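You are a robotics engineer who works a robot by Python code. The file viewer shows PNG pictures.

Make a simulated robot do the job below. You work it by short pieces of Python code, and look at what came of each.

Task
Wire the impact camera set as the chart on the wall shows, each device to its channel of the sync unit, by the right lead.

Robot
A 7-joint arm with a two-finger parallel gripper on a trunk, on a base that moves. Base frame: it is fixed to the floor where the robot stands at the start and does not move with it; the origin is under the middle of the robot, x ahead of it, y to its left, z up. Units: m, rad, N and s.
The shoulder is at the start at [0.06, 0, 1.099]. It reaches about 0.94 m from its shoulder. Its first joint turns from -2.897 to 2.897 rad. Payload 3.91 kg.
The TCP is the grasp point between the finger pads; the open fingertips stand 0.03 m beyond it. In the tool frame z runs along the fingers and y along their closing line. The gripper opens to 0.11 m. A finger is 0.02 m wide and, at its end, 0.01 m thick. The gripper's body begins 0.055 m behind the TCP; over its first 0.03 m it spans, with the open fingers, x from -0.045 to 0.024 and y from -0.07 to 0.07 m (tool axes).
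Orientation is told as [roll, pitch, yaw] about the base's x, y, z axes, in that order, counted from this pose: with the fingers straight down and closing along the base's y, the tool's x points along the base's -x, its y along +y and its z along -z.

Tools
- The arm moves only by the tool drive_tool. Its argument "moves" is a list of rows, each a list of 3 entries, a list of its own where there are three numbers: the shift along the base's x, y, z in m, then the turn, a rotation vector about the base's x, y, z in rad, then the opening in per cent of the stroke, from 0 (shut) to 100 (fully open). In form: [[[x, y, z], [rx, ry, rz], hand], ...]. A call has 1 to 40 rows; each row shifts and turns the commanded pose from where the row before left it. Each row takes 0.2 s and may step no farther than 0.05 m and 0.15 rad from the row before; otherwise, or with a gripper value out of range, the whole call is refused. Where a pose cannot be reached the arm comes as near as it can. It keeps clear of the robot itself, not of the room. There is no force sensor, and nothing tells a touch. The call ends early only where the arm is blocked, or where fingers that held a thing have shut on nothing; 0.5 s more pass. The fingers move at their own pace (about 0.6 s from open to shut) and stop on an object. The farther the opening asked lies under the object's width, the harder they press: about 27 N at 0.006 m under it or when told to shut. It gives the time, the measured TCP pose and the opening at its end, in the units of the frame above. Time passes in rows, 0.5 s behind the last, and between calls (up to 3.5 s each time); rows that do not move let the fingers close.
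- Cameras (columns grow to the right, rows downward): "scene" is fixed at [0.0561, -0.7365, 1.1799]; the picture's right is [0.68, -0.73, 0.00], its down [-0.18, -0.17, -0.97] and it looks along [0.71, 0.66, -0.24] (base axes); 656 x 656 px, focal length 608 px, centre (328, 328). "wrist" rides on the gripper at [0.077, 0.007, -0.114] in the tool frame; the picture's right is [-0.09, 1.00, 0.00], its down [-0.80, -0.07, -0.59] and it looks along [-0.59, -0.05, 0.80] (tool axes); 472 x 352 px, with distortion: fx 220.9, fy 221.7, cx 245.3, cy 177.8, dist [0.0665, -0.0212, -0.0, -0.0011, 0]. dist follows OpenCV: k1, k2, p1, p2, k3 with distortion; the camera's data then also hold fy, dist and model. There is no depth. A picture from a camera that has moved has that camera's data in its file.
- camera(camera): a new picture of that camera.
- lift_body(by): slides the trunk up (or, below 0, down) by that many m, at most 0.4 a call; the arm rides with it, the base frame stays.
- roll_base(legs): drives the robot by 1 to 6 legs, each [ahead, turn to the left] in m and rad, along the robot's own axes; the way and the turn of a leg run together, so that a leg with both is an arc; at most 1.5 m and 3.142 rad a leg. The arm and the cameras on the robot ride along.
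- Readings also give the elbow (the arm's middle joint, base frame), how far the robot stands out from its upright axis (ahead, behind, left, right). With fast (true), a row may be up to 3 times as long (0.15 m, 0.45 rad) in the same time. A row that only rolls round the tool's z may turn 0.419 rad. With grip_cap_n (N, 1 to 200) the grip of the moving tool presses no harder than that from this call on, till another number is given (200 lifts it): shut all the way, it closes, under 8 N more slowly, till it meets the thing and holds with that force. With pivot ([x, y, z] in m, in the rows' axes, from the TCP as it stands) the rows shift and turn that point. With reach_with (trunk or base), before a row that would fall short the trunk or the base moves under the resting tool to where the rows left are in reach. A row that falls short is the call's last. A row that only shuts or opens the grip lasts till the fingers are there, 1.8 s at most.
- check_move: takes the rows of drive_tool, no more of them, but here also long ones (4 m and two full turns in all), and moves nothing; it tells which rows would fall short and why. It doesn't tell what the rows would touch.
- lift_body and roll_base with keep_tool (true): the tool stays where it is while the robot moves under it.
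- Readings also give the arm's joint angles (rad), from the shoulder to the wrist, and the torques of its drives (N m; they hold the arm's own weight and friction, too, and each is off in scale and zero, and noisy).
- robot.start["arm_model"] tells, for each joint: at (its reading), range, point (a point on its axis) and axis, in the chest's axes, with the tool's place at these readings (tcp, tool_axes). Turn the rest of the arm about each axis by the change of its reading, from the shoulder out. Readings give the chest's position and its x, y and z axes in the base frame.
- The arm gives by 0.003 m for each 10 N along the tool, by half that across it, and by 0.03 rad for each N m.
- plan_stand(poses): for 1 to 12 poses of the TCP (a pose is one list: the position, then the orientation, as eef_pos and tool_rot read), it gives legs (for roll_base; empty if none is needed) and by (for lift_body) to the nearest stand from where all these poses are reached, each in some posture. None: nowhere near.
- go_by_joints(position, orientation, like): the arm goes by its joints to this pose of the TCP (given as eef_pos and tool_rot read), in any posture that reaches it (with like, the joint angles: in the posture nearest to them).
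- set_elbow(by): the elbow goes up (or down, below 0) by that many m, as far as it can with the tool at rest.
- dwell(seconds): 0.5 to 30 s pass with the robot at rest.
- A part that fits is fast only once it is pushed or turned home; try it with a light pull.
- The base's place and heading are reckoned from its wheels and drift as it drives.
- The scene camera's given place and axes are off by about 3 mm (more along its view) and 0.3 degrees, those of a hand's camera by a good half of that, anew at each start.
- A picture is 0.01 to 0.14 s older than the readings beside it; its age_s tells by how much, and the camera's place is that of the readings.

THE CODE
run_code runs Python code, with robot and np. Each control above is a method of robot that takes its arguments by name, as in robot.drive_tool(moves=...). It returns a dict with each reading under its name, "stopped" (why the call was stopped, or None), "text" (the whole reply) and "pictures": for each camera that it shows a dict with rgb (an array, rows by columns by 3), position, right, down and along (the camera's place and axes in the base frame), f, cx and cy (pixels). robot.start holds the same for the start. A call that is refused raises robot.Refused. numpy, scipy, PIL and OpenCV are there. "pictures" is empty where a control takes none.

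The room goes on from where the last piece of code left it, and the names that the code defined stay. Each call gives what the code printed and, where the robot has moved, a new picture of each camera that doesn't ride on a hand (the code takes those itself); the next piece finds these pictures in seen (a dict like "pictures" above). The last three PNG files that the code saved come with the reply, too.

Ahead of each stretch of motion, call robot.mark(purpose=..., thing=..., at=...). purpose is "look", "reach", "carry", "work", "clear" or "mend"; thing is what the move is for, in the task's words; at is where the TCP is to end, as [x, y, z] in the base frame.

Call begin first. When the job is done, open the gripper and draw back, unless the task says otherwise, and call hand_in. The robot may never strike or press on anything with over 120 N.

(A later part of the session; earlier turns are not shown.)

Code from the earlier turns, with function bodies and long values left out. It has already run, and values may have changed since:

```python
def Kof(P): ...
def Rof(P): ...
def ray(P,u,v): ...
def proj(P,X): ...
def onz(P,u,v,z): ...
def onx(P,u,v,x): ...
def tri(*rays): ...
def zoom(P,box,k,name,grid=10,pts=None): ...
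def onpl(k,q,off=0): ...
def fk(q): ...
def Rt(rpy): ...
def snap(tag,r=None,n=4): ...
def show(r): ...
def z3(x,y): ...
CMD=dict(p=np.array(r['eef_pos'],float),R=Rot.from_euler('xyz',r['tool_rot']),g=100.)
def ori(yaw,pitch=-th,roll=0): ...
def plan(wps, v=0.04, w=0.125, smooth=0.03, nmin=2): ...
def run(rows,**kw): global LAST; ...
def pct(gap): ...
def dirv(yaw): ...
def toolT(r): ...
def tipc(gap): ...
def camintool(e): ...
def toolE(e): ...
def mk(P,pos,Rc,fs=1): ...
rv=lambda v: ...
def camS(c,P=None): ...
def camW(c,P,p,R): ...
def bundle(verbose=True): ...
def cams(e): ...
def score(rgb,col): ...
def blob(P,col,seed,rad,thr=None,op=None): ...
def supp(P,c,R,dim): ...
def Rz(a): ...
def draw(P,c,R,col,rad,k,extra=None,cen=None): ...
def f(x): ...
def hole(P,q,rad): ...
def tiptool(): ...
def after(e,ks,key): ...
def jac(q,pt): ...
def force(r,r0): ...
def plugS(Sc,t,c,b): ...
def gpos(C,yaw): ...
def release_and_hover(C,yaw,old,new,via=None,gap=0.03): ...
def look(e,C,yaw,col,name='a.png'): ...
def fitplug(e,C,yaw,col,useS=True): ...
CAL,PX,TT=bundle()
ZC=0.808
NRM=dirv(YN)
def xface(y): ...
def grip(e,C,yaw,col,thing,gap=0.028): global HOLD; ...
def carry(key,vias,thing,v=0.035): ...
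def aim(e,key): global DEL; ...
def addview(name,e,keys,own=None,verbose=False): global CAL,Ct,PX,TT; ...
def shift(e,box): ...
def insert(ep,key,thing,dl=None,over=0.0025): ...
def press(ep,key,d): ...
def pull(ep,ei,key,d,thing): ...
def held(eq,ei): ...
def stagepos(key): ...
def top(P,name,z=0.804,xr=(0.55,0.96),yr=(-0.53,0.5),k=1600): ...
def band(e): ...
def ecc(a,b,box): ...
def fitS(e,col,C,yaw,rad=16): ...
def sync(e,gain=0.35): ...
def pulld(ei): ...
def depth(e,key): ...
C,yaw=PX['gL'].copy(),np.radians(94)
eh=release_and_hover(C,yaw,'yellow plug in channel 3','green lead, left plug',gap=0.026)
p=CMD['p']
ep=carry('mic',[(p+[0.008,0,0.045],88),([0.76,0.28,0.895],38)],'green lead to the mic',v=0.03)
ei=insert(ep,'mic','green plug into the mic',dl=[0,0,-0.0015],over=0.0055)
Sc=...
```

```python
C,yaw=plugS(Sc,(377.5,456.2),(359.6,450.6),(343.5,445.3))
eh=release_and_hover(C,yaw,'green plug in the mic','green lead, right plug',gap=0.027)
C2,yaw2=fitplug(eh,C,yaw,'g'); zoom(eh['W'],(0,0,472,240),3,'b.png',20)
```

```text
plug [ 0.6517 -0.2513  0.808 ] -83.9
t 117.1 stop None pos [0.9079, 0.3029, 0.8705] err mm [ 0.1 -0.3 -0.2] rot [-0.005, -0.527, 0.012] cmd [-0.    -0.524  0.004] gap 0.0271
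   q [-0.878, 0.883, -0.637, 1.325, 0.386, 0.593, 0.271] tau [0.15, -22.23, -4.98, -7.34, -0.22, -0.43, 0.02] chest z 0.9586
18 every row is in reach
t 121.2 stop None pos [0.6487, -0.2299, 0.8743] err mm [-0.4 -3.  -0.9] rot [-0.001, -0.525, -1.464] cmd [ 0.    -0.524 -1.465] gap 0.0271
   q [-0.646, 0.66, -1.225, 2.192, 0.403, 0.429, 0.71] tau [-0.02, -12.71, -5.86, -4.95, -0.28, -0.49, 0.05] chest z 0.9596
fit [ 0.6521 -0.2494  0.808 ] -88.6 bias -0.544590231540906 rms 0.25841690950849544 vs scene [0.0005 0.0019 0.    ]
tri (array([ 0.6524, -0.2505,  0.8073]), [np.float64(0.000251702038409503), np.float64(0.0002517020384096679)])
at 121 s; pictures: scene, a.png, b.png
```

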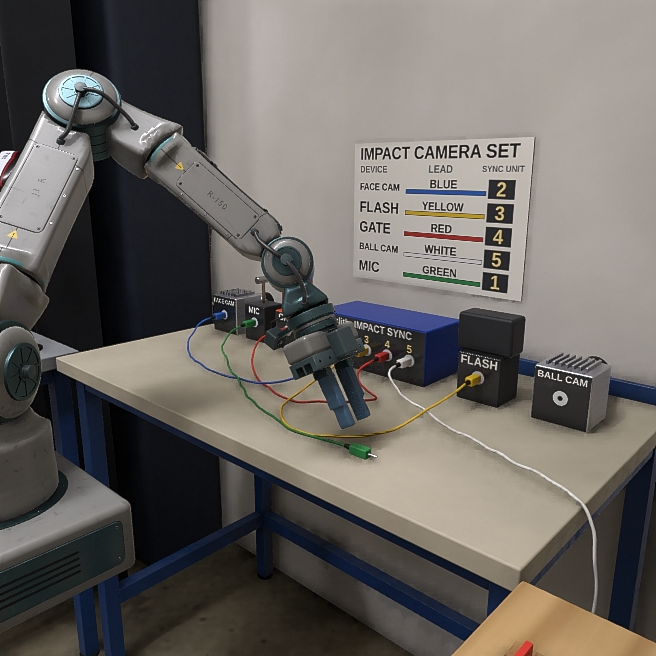

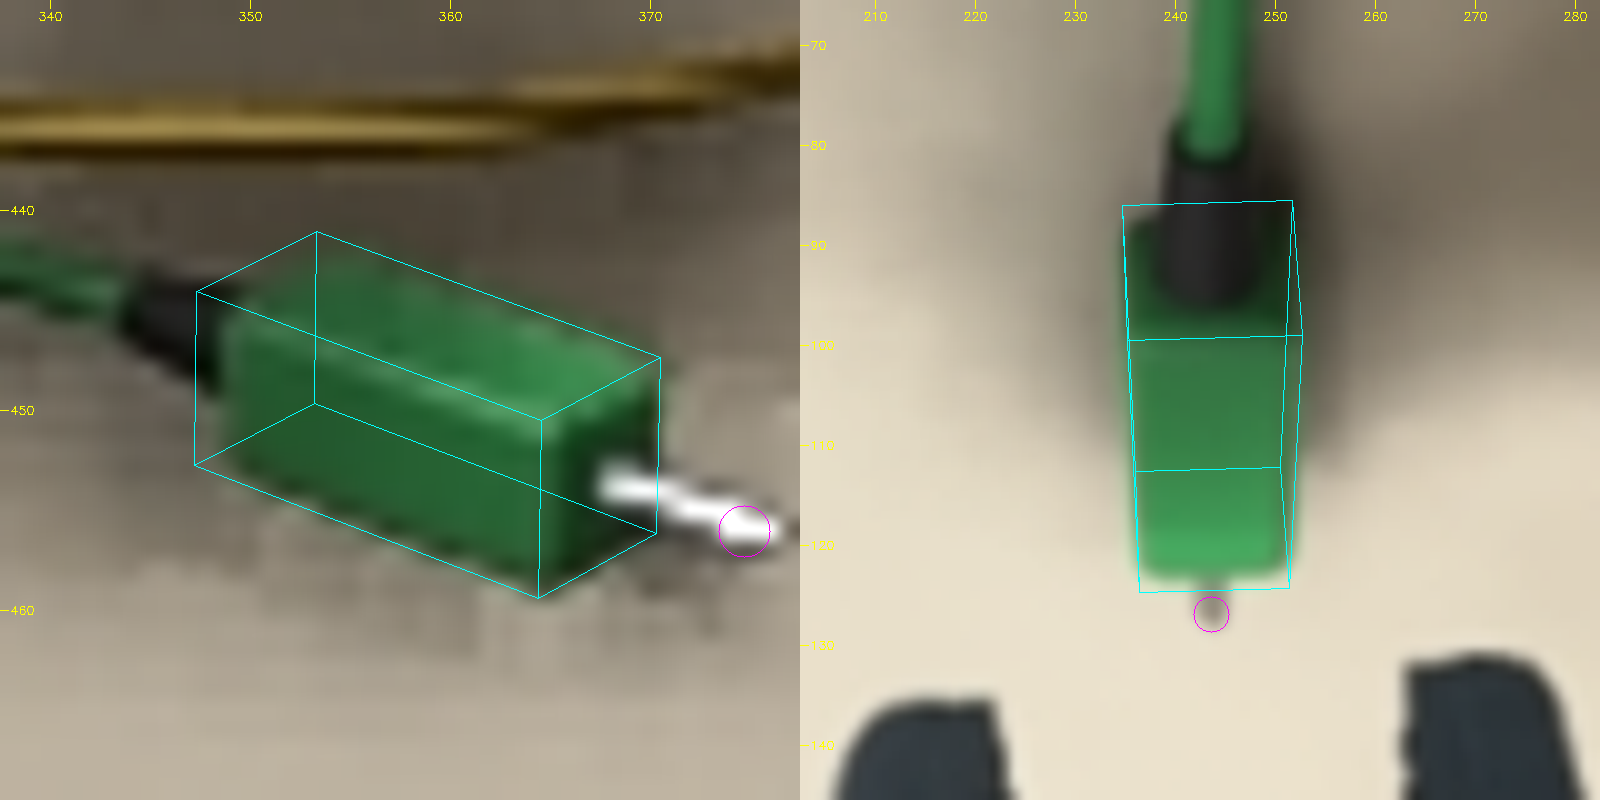

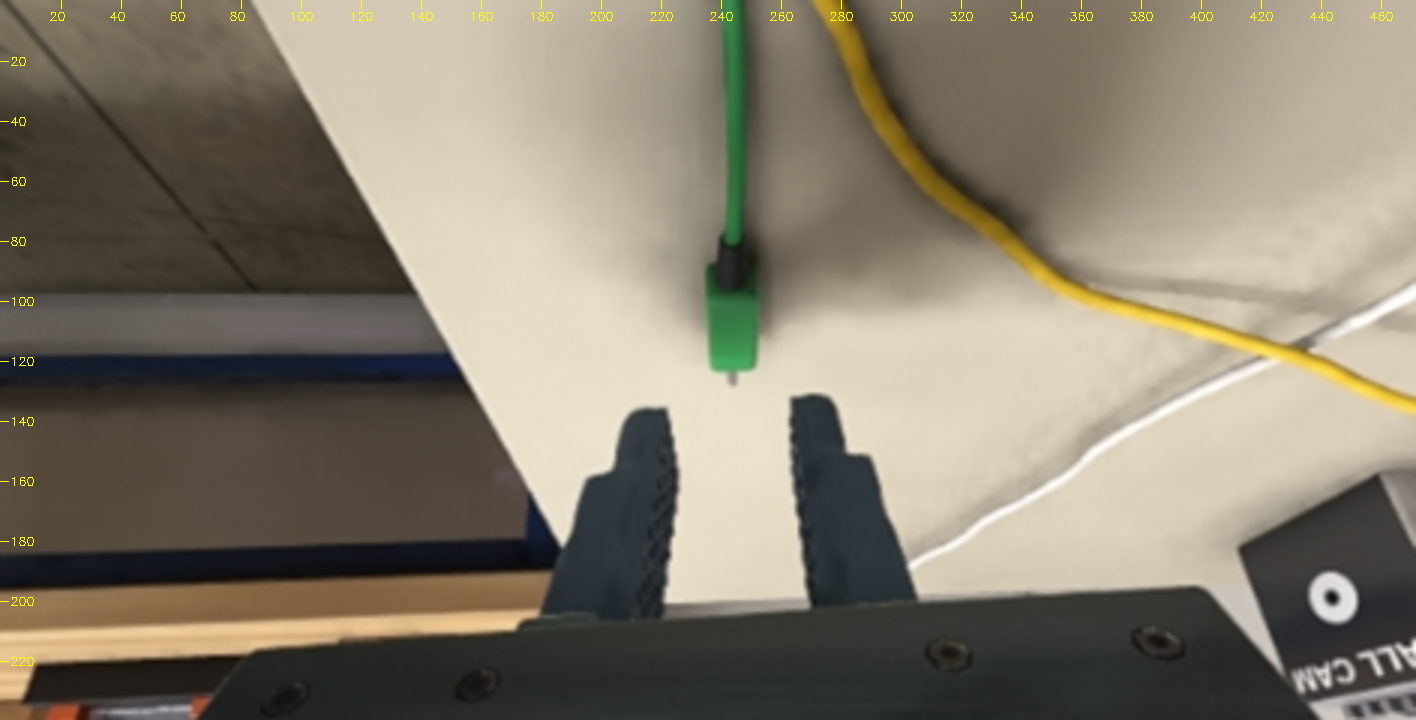

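```python
CMD['p'][1]-=0.0005
eg=grip(eh,np.array([0.6523,-0.2502,ZC]),np.radians(-88.3),'g','green lead, right plug',gap=0.027)
p=CMD['p']
ep=carry('1',[(p+[0.004,0.018,0.055],-84),([0.745,-0.06,0.915],-42),([0.83,0.063,0.895],-4)],'green lead to sync unit channel 1')
```

```text
t 123.3 stop None pos [0.6519, -0.2375, 0.8354] err mm [-0.   0.2  0.2] rot [-0.002, -0.525, -1.541] cmd [ 0.    -0.524 -1.541] gap 0.0129
   q [-0.543, 0.745, -1.119, 2.175, 0.475, 0.389, 0.749] tau [0.22, -14.11, -6.03, -4.33, -0.2, -0.41, 0.0] chest z 0.9596
in tool [0.003  0.0001 0.0299]
17 every row is in reach
t 127.3 stop None pos [0.886, 0.0736, 0.8703] err mm [-0.4  0.3 -2.1] rot [0.002, -0.531, -0.001] cmd [-0.    -0.524  0.004] gap 0.0129
   q [-0.396, 0.595, -0.34, 1.747, 0.36, 0.318, -0.152] tau [-0.1, -19.41, -2.24, -6.84, -0.05, -0.6, 0.01] chest z 0.9596
dist 0.0105 pred px [246.8366 167.1318] hole px [246.2511 166.1681] axis px [247.0762 166.313 ] tip px [246.0133 159.8718]
corr by picture [ 0.001  -0.7221 -0.2045] by model [ 0.001  -0.2526  0.7796]
at 127 s; pictures: scene, g.png, a.png, b.png
```

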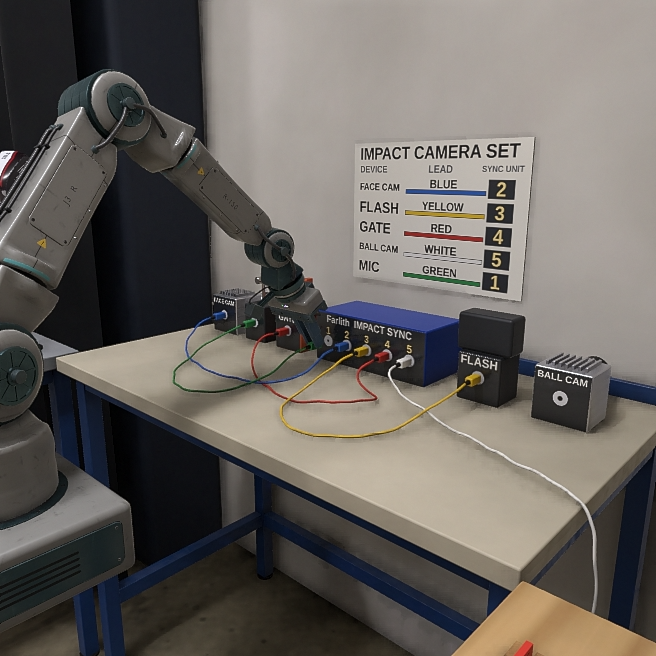

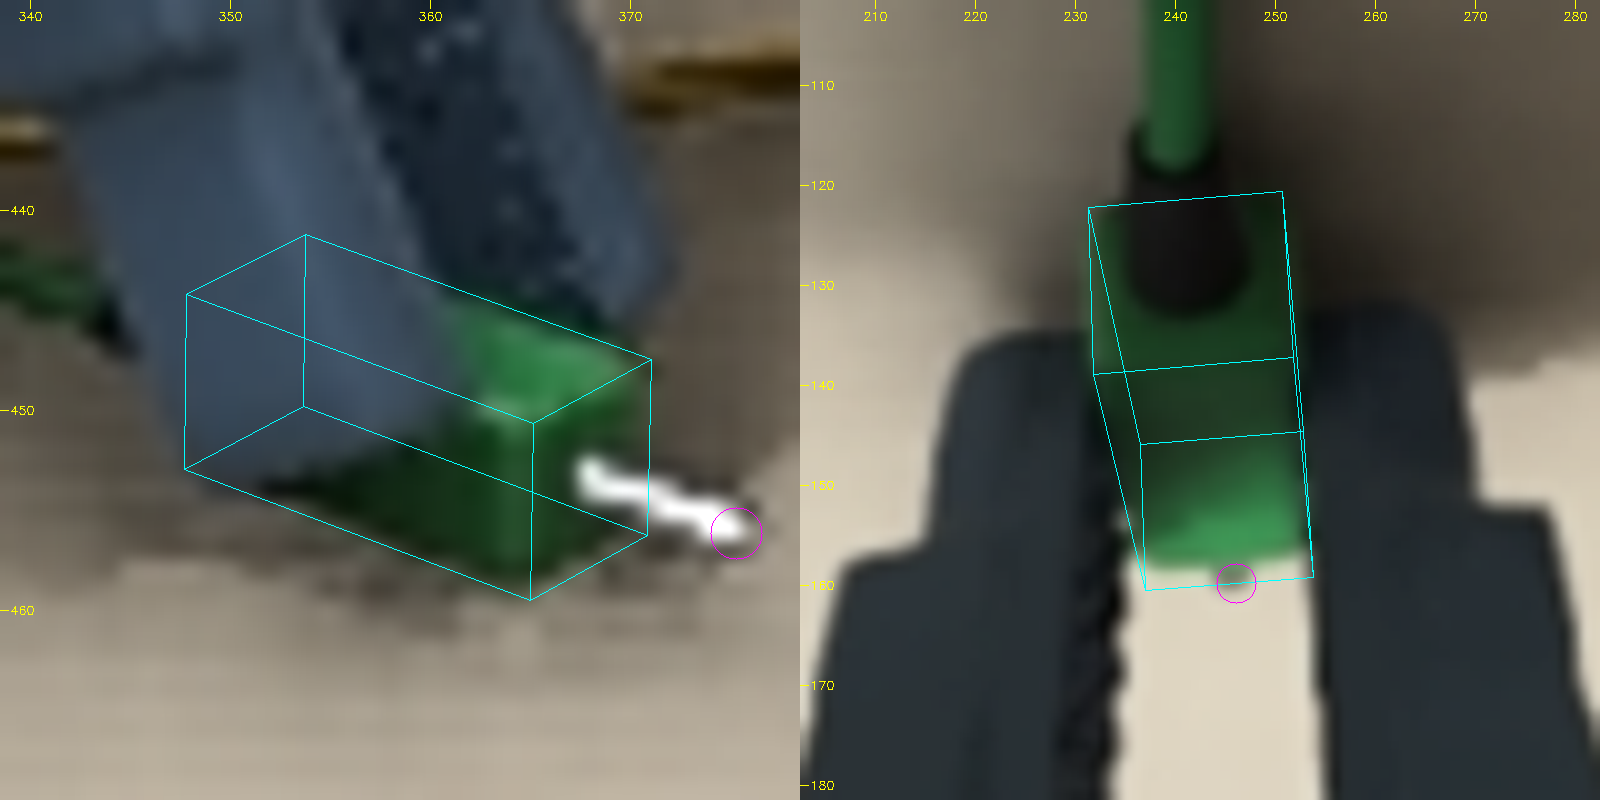

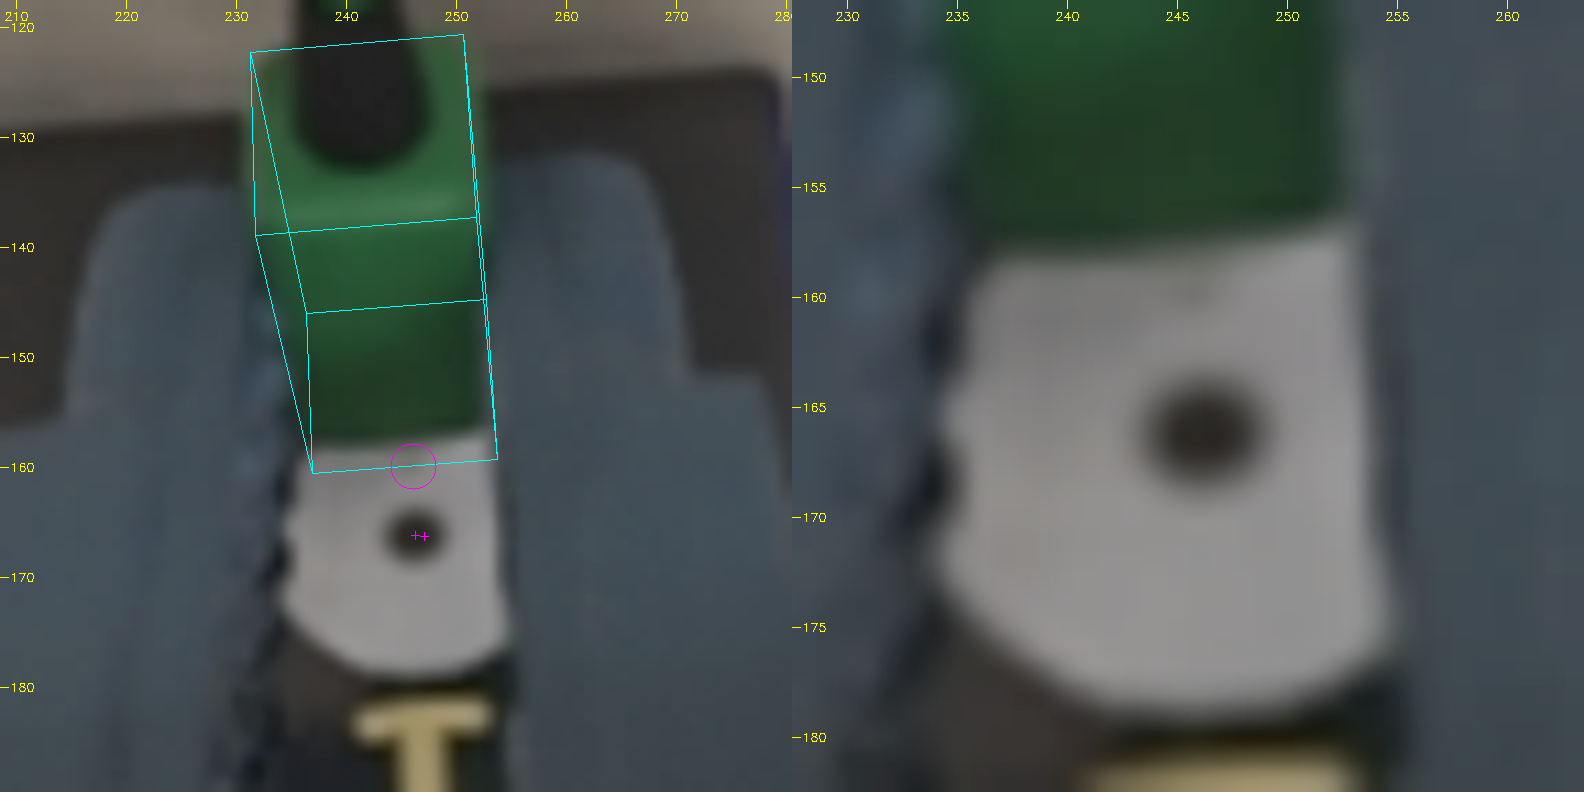

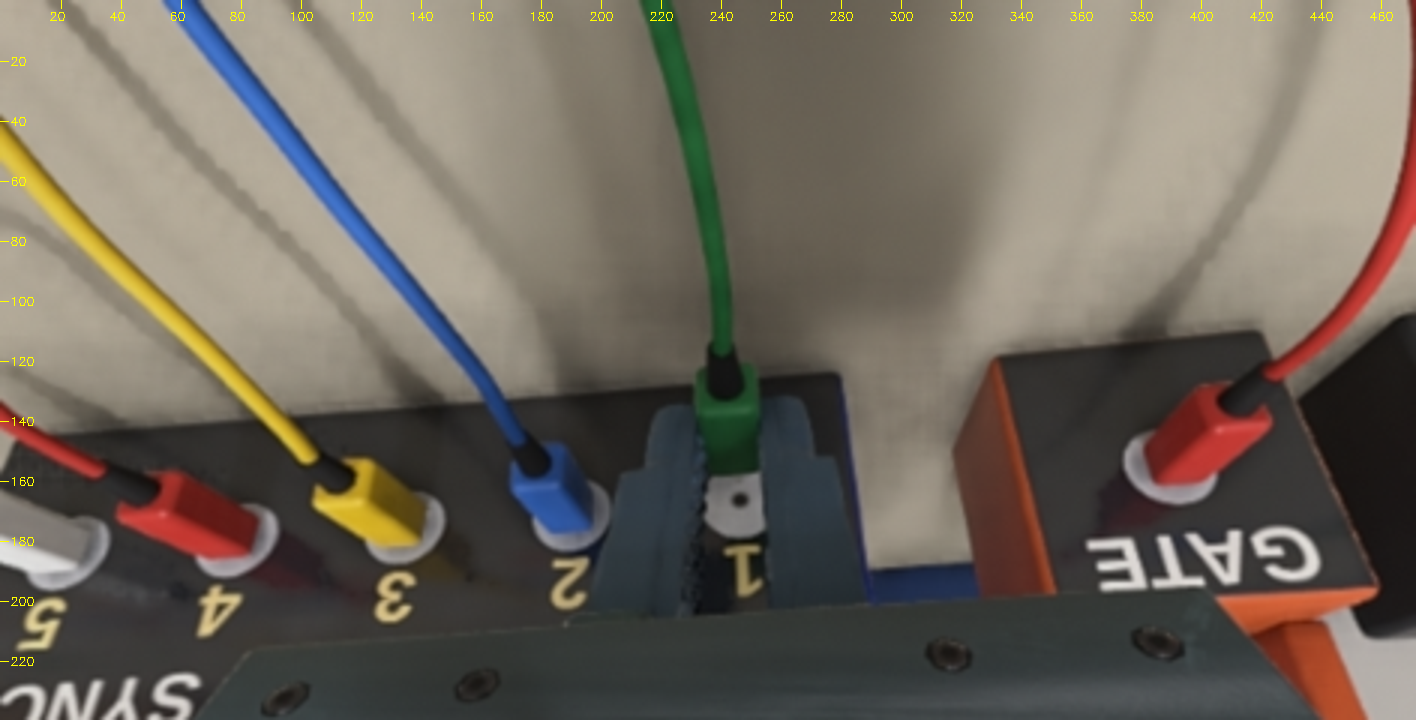

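```python
ei=insert(ep,'1','green plug into sync unit channel 1',dl=[0,-0.0006,0.0007],over=0.006)
print(band(ei))
if depth(ei,'1')<0.002 and ei['F'][0]>8:
    eq=pull(ep,ei,'1',pulld(ei),'green plug in channel 1'); print(held(eq,ei),band(eq))
    Sc=cams(eq)[0]; top(Sc,'b.png')
    zoom(Sc,(440,400,656,656),5,'c.png',20)
```

```text
t 129.5 stop None pos [0.9115, 0.0722, 0.8727] err mm [-5.4 -0.7 -0.4] rot [-0.005, -0.51, 0.005] cmd [-0.    -0.524  0.004] gap 0.0129
   q [-0.379, 0.654, -0.346, 1.628, 0.349, 0.398, -0.143] tau [2.41, -21.2, -4.21, -13.43, 0.07, -3.62, -0.01] chest z 0.9596
F [14.  -1.3  2.1]
tool [0.9116 0.0725 0.8729] plug face to socket mm [-0.8  1.  -0.2]
(np.float64(157.58), np.float64(164.52), np.float64(6.94))
t 130.4 stop None pos [0.9101, 0.0734, 0.8724] err mm [ 2.1  0.6 -0.7] rot [-0.003, -0.53, 0.004] cmd [-0.    -0.524  0.004] gap 0.0129
   q [-0.379, 0.642, -0.34, 1.655, 0.353, 0.361, -0.147] tau [1.25, -20.6, -3.0, -5.63, -0.1, 0.2, 0.01] chest z 0.9599
F [-5.8 -1.9  2.9] moved mm [-1.2  0.6 -0.2]
tool [0.9104 0.0731 0.8727] plug face to socket mm [-0.1  0.4 -0.5]
True (np.float64(158.24), np.float64(164.62), np.float64(6.38))
at 130 s; pictures: scene, a.png, b.png, c.png
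```

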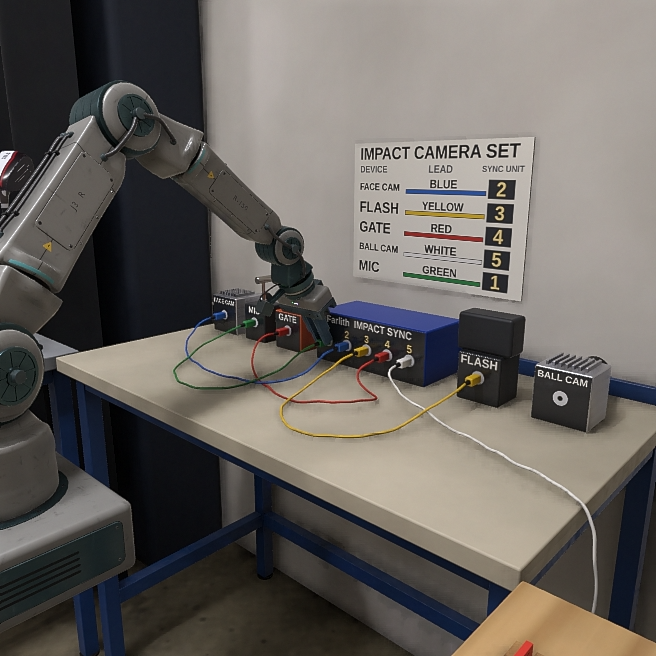

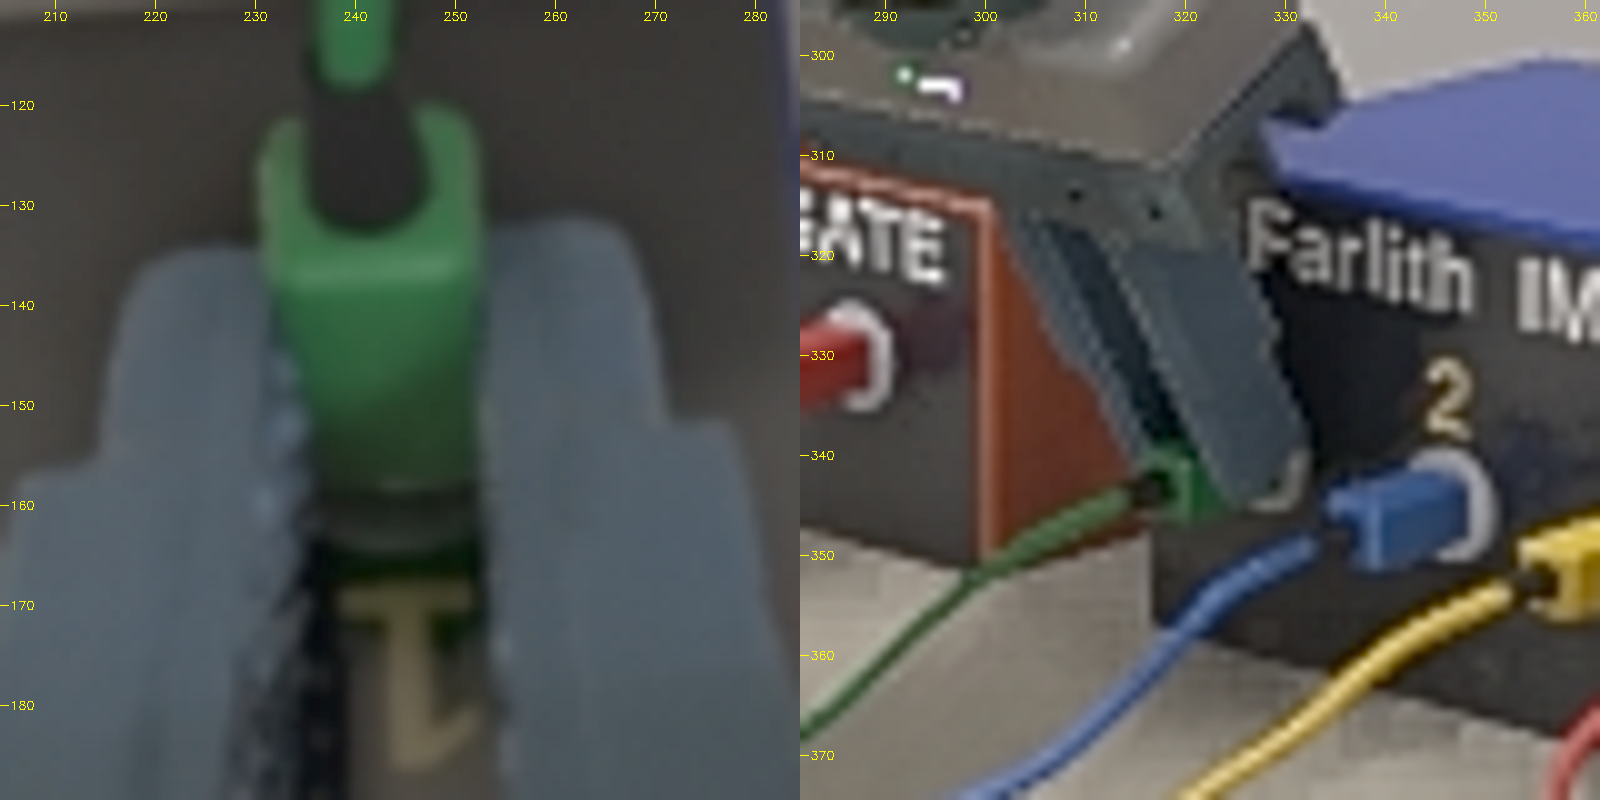

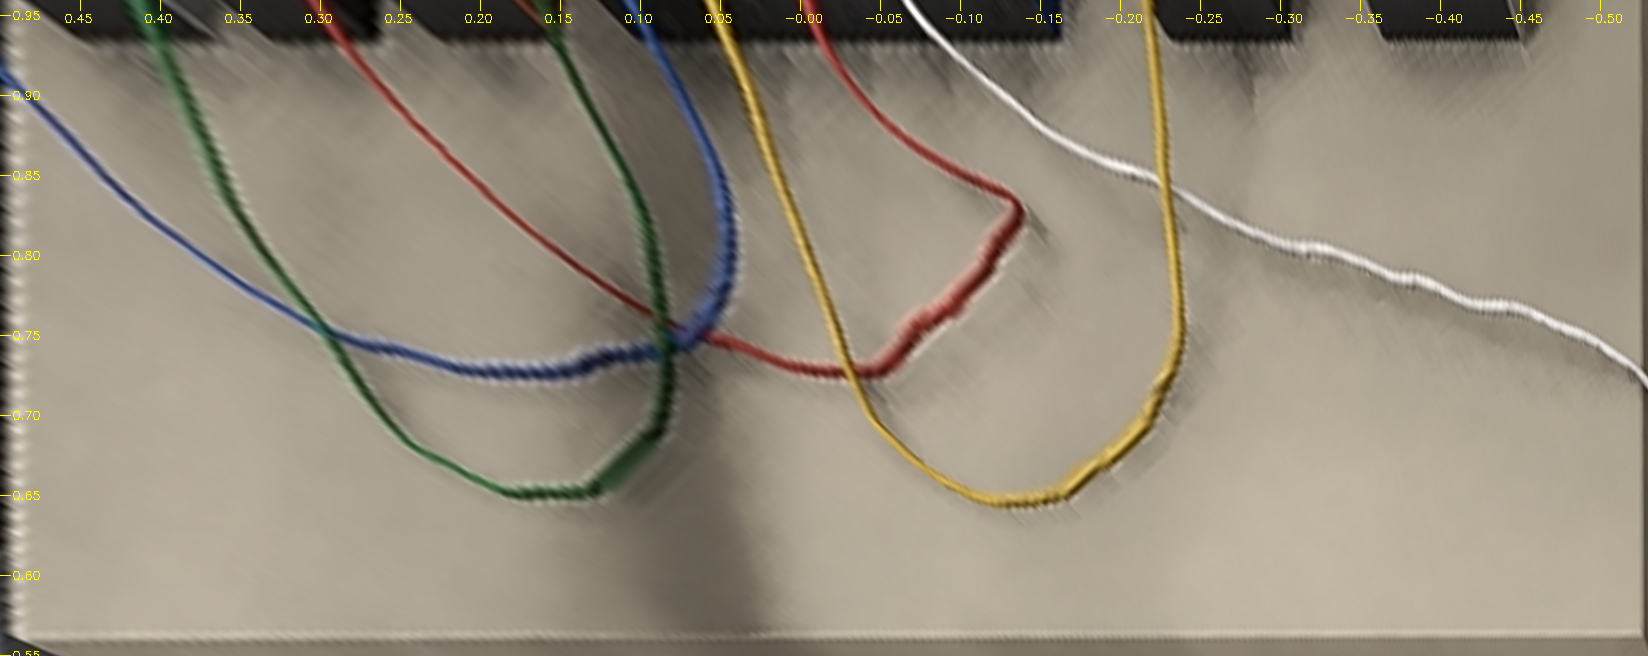

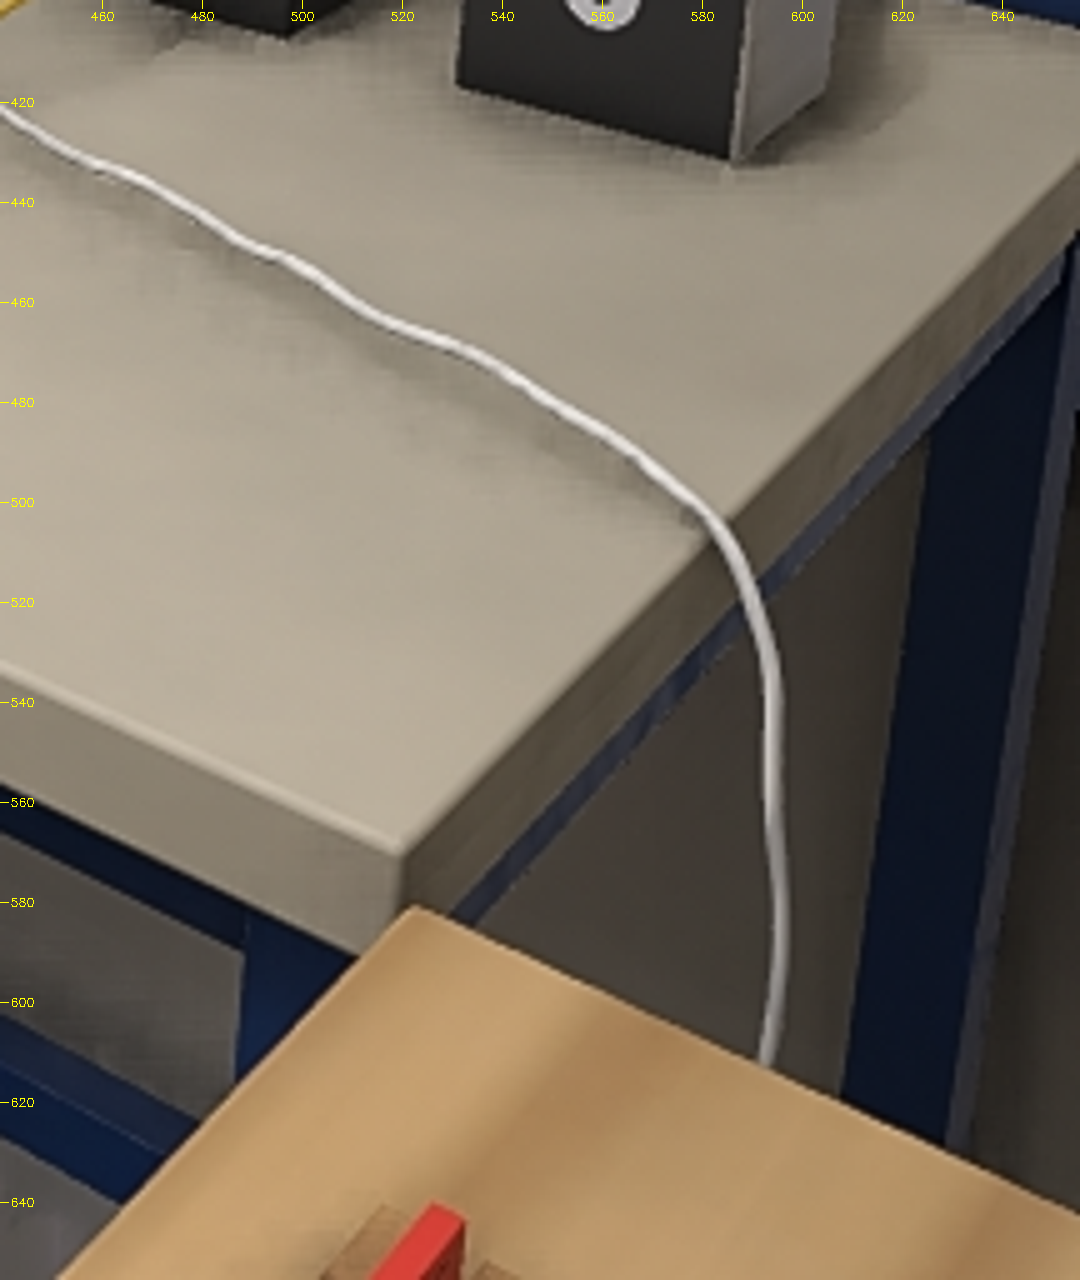

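```python
Gc=onz(Sc,567,490.5,0.810); print(Gc); yaw=np.radians(-110)
gap=0.026; p=CMD['p'].copy(); up=p+[-0.03,0,0.04]
robot.mark(purpose='clear',thing='green plug in channel 1',at=up.tolist())
run([[(NRM*0.0015).tolist(),[0,0,0],pct(gap)],[[0,0,0],[0,0,0],pct(gap)]])
h=Gc-0.02*dirv(yaw); h[2]=0.872
robot.mark(purpose='mend',thing='white lead hanging over the bench edge',at=[float(Gc[0]),float(Gc[1]+0.01),0.835])
rows=plan([(up,CMD['R'],pct(gap)),([0.81,-0.2,0.92],ori(yaw*.48),pct(gap)),(h,ori(yaw),pct(gap))],smooth=0.02)
t=robot.check_move(moves=rows)['text']; print(len(rows),t); assert t.startswith('every row')
eh=snap('hov cable',run(rows))
Sc,Wc=cams(eh); zoom(Wc,(0,0,472,240),3,'a.png',20)
pts=[onz(Sc,*q,z) for q in[(545,477),(567,490.5),(583,505)] for z in(0.803,0.808,0.813,0.818)]
zoom(Wc,(180,40,310,170),8,'b.png',10,proj(Wc,pts)); zoom(Sc,(500,420,620,540),8,'c.png',10,[(545,477),(567,490.5),(583,505)])
```

```text
[ 0.7348 -0.5028  0.81  ]
t 131.0 stop None pos [0.9086, 0.0731, 0.8749] err mm [-0.9  0.3  1.8] rot [-0.002, -0.53, 0.004] cmd [-0.    -0.524  0.004] gap 0.0258
   q [-0.377, 0.639, -0.339, 1.658, 0.353, 0.36, -0.148] tau [0.0, -19.74, -2.83, -7.32, -0.08, -0.43, 0.04] chest z 0.9599
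19 every row is in reach
t 135.3 stop None pos [0.7425, -0.4846, 0.8708] err mm [ 0.9 -0.6 -1.2] rot [-0.004, -0.522, -1.92] cmd [-0.    -0.524 -1.92 ] gap 0.0258
   q [0.147, 1.124, -1.087, 1.19, 0.532, 0.993, 0.941] tau [-0.16, -23.44, -7.36, -4.45, -0.45, -0.36, -0.07] chest z 0.9603
at 135 s; pictures: scene, a.png, b.png, c.png
```

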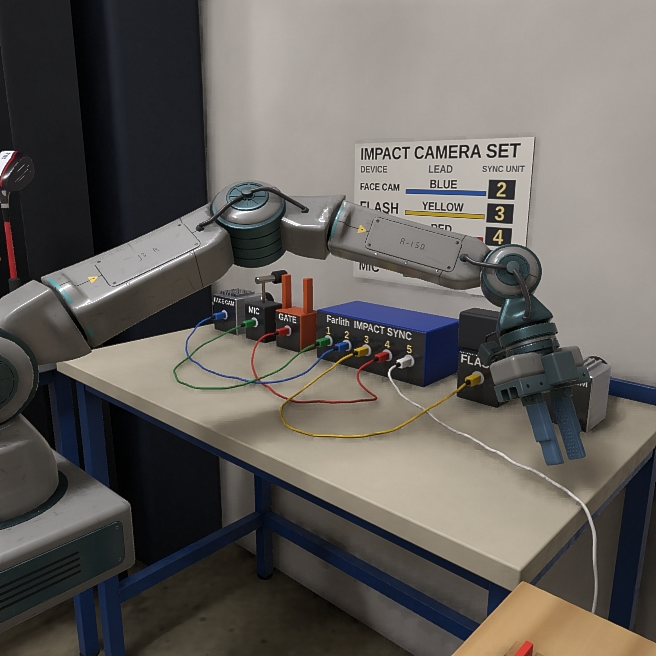

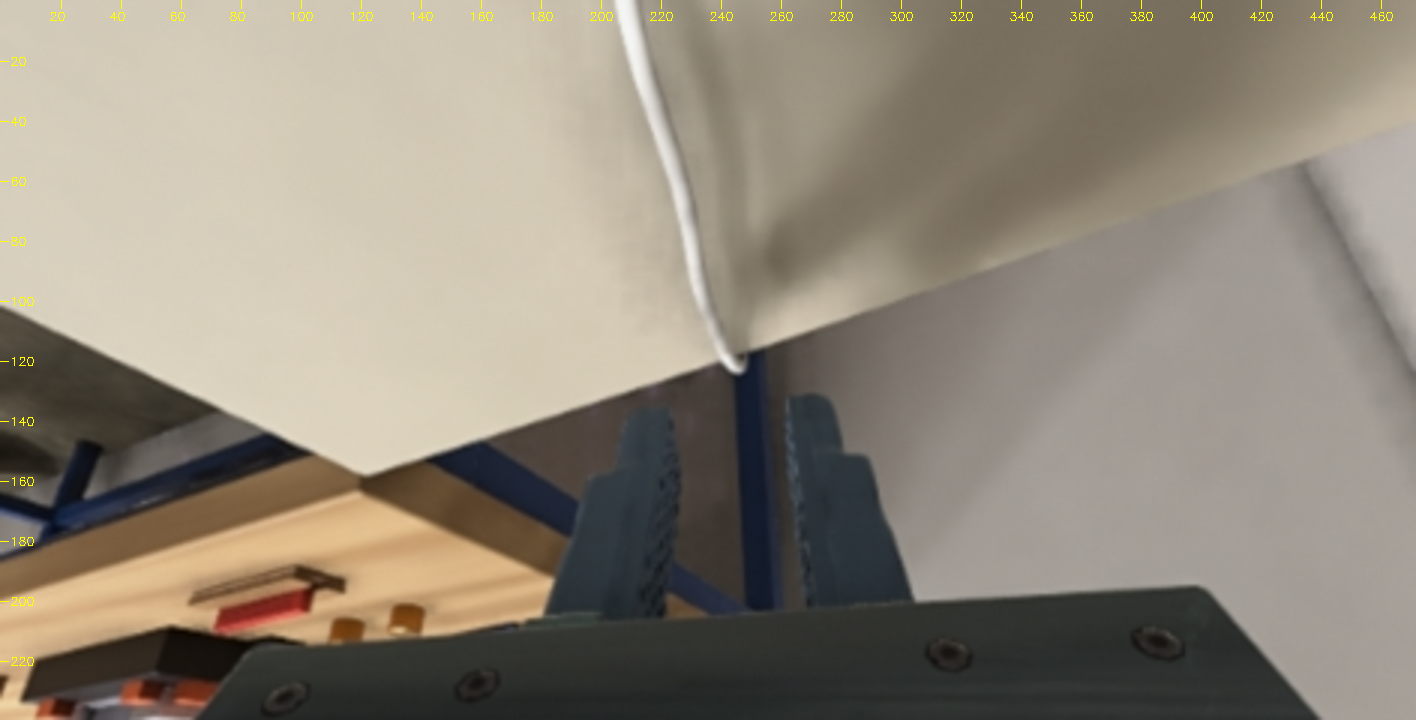

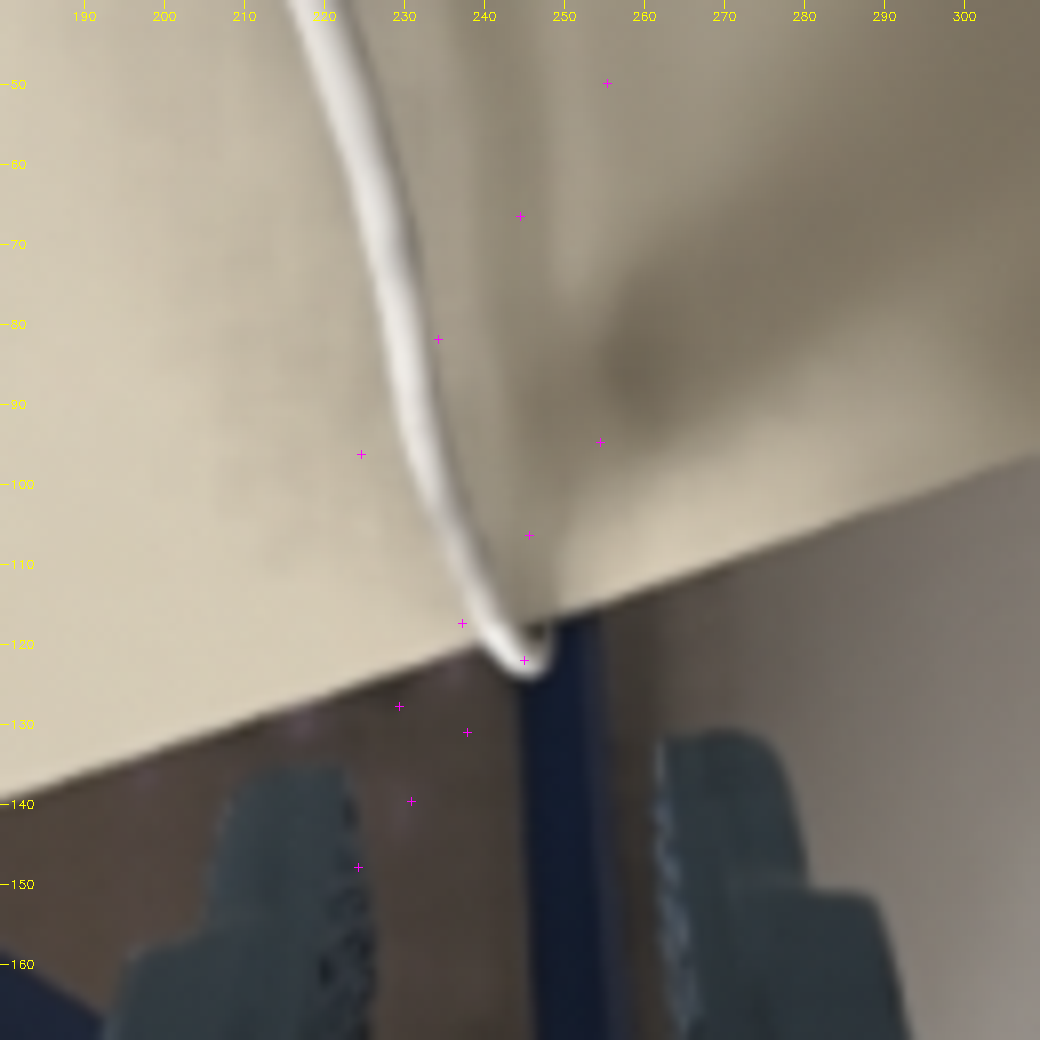

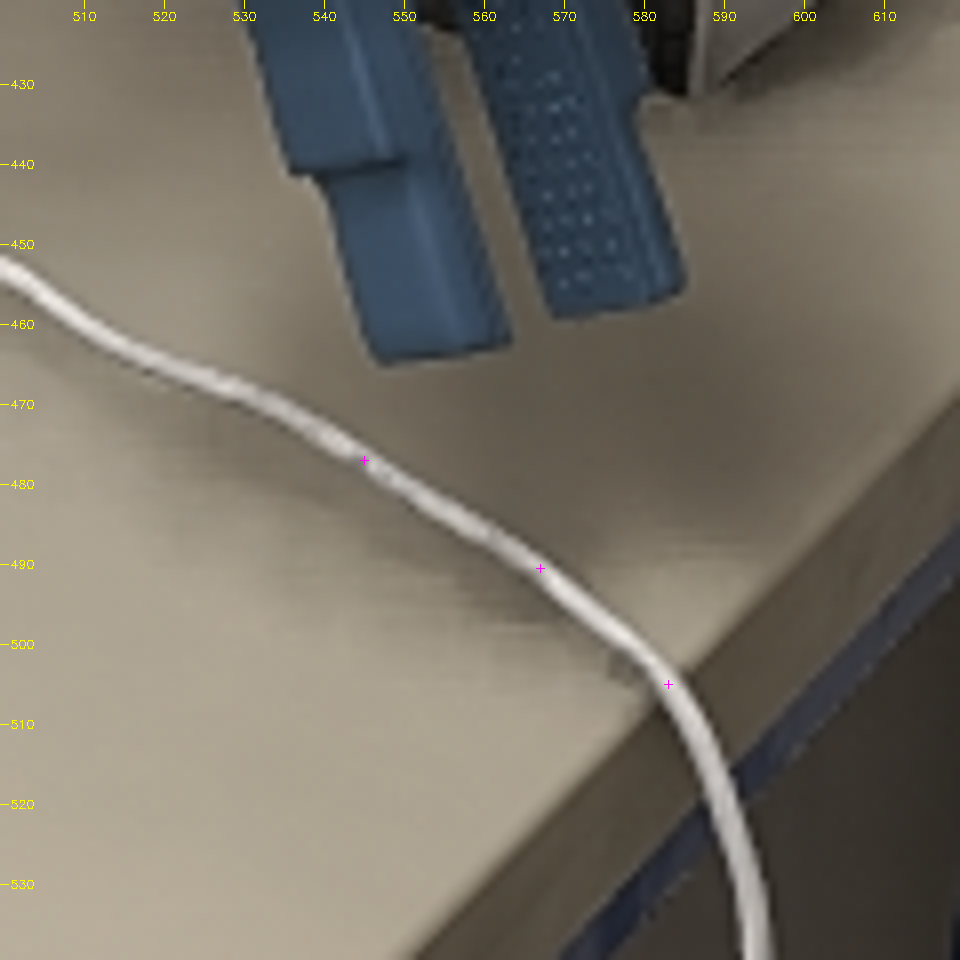

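```python
A,B,Cc=onz(Sc,545,477,0.815),onz(Sc,567,490.5,0.812),onz(Sc,583,505,0.803); print(A,B,Cc)
yaw=np.arctan2(*(Cc-A)[1::-1]); print(np.degrees(yaw))
g=B-0.010*dirv(yaw); g[2]=0.8355; sync(eh); G=CMD['g']
robot.mark(purpose='mend',thing='white lead hanging over the bench edge',at=g.tolist())
r=run(plan([(g-0.002*dirv(yaw)+[0,0,0.02],ori(yaw),G),(g,ori(yaw),G)],v=0.02,smooth=0.012)+[[[0,0,0],[0,0,0],0]],grip_cap_n=12)
eg=snap('grip cable',r); Sc,Wc=cams(eg)
zoom(Wc,(180,70,310,200),7,'b.png',10); zoom(Sc,(500,420,620,540),8,'c.png',10)
```

```text
[ 0.7396 -0.4732  0.815 ] [ 0.7311 -0.504   0.812 ] [ 0.7274 -0.5251  0.803 ]
-103.24163582094621
t 137.9 stop None pos [0.7348, -0.4923, 0.8375] err mm [1.4 2.  2. ] rot [0.002, -0.528, -1.801] cmd [-0.    -0.524 -1.802] gap 0.0027
   q [0.159, 1.115, -1.016, 1.29, 0.553, 0.819, 0.801] tau [0.02, -23.03, -7.82, -5.08, -0.37, -0.26, 0.01] chest z 0.9603
at 139 s; pictures: scene, b.png, c.png
```

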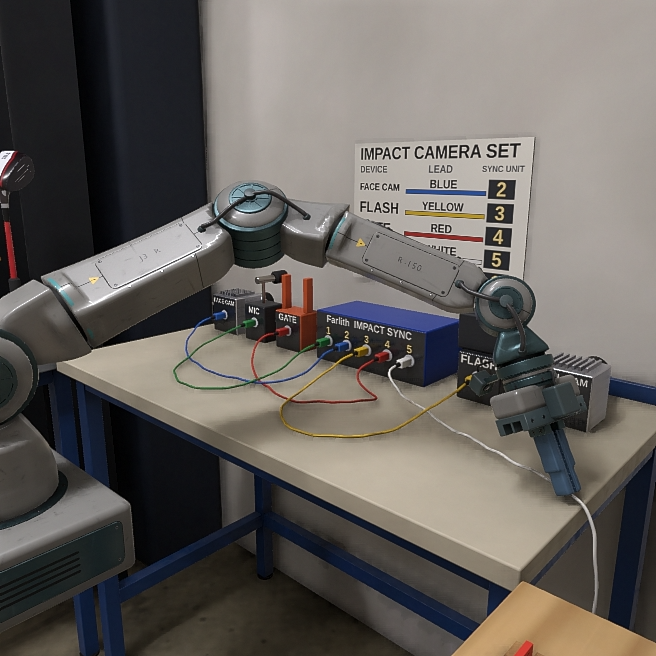

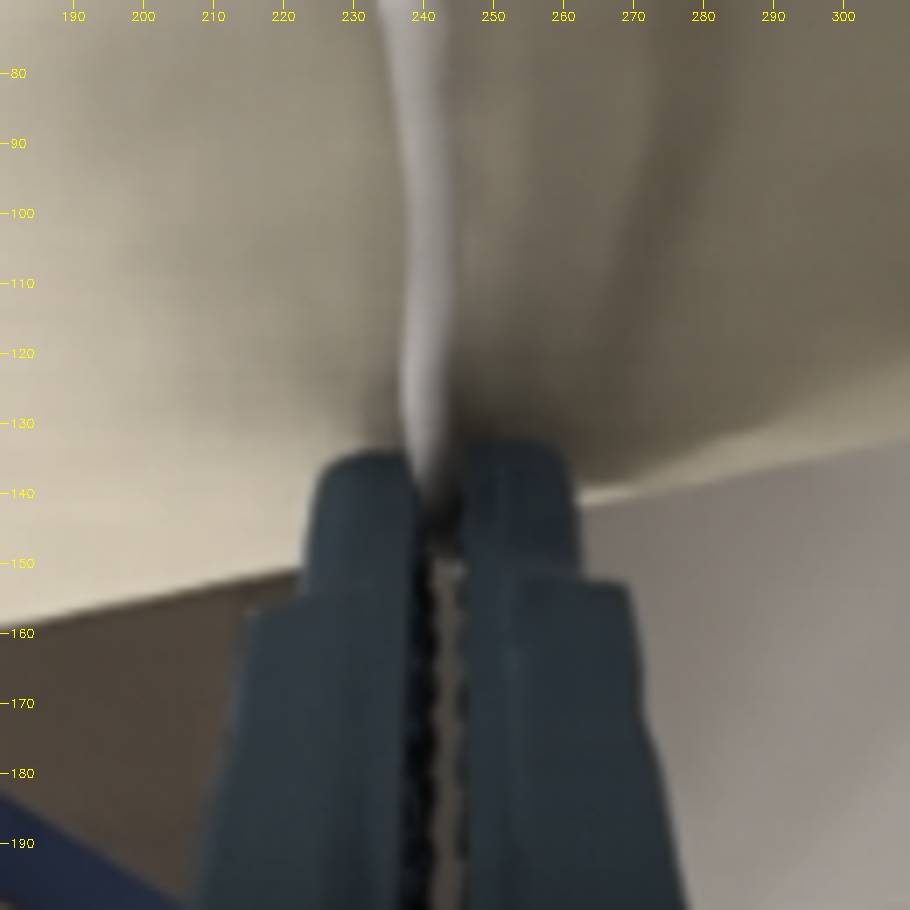

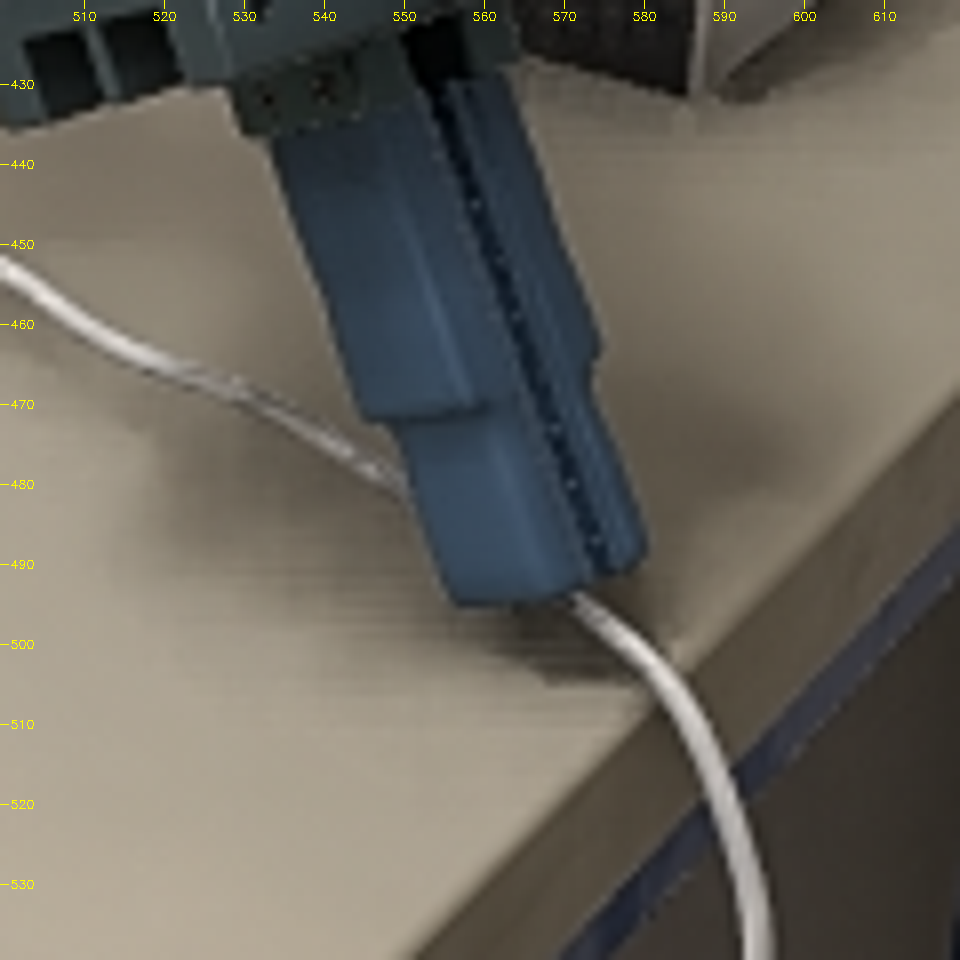

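```python
robot.mark(purpose='mend',thing='draw the white lead back onto the bench',at=[0.635,-0.17,0.845])
rows=plan([([0.725,-0.46,0.90],ori(np.radians(-103)),0),([0.685,-0.355,0.965],ori(np.radians(-95)),0)],v=0.025,smooth=0.03)
t=robot.check_move(moves=rows)['text']; print(len(rows),t); assert t.startswith('every row')
e=snap('lift cable',run(rows)); Sc,Wc=cams(e)
zoom(Wc,(0,0,472,240),3,'a.png',20); zoom(Sc,(330,300,656,600),4,'c.png',20)
```

```text
11 every row is in reach
t 141.1 stop None pos [0.6845, -0.354, 0.9652] err mm [-0.5  1.   0.2] rot [-0.002, -0.527, -1.657] cmd [ 0.    -0.524 -1.658] gap 0.003
   q [-0.307, 0.73, -1.246, 1.747, 0.377, 0.791, 0.717] tau [0.51, -14.69, -6.61, -6.44, -0.33, -0.36, 0.04] chest z 0.96
at 141 s; pictures: scene, a.png, c.png
```

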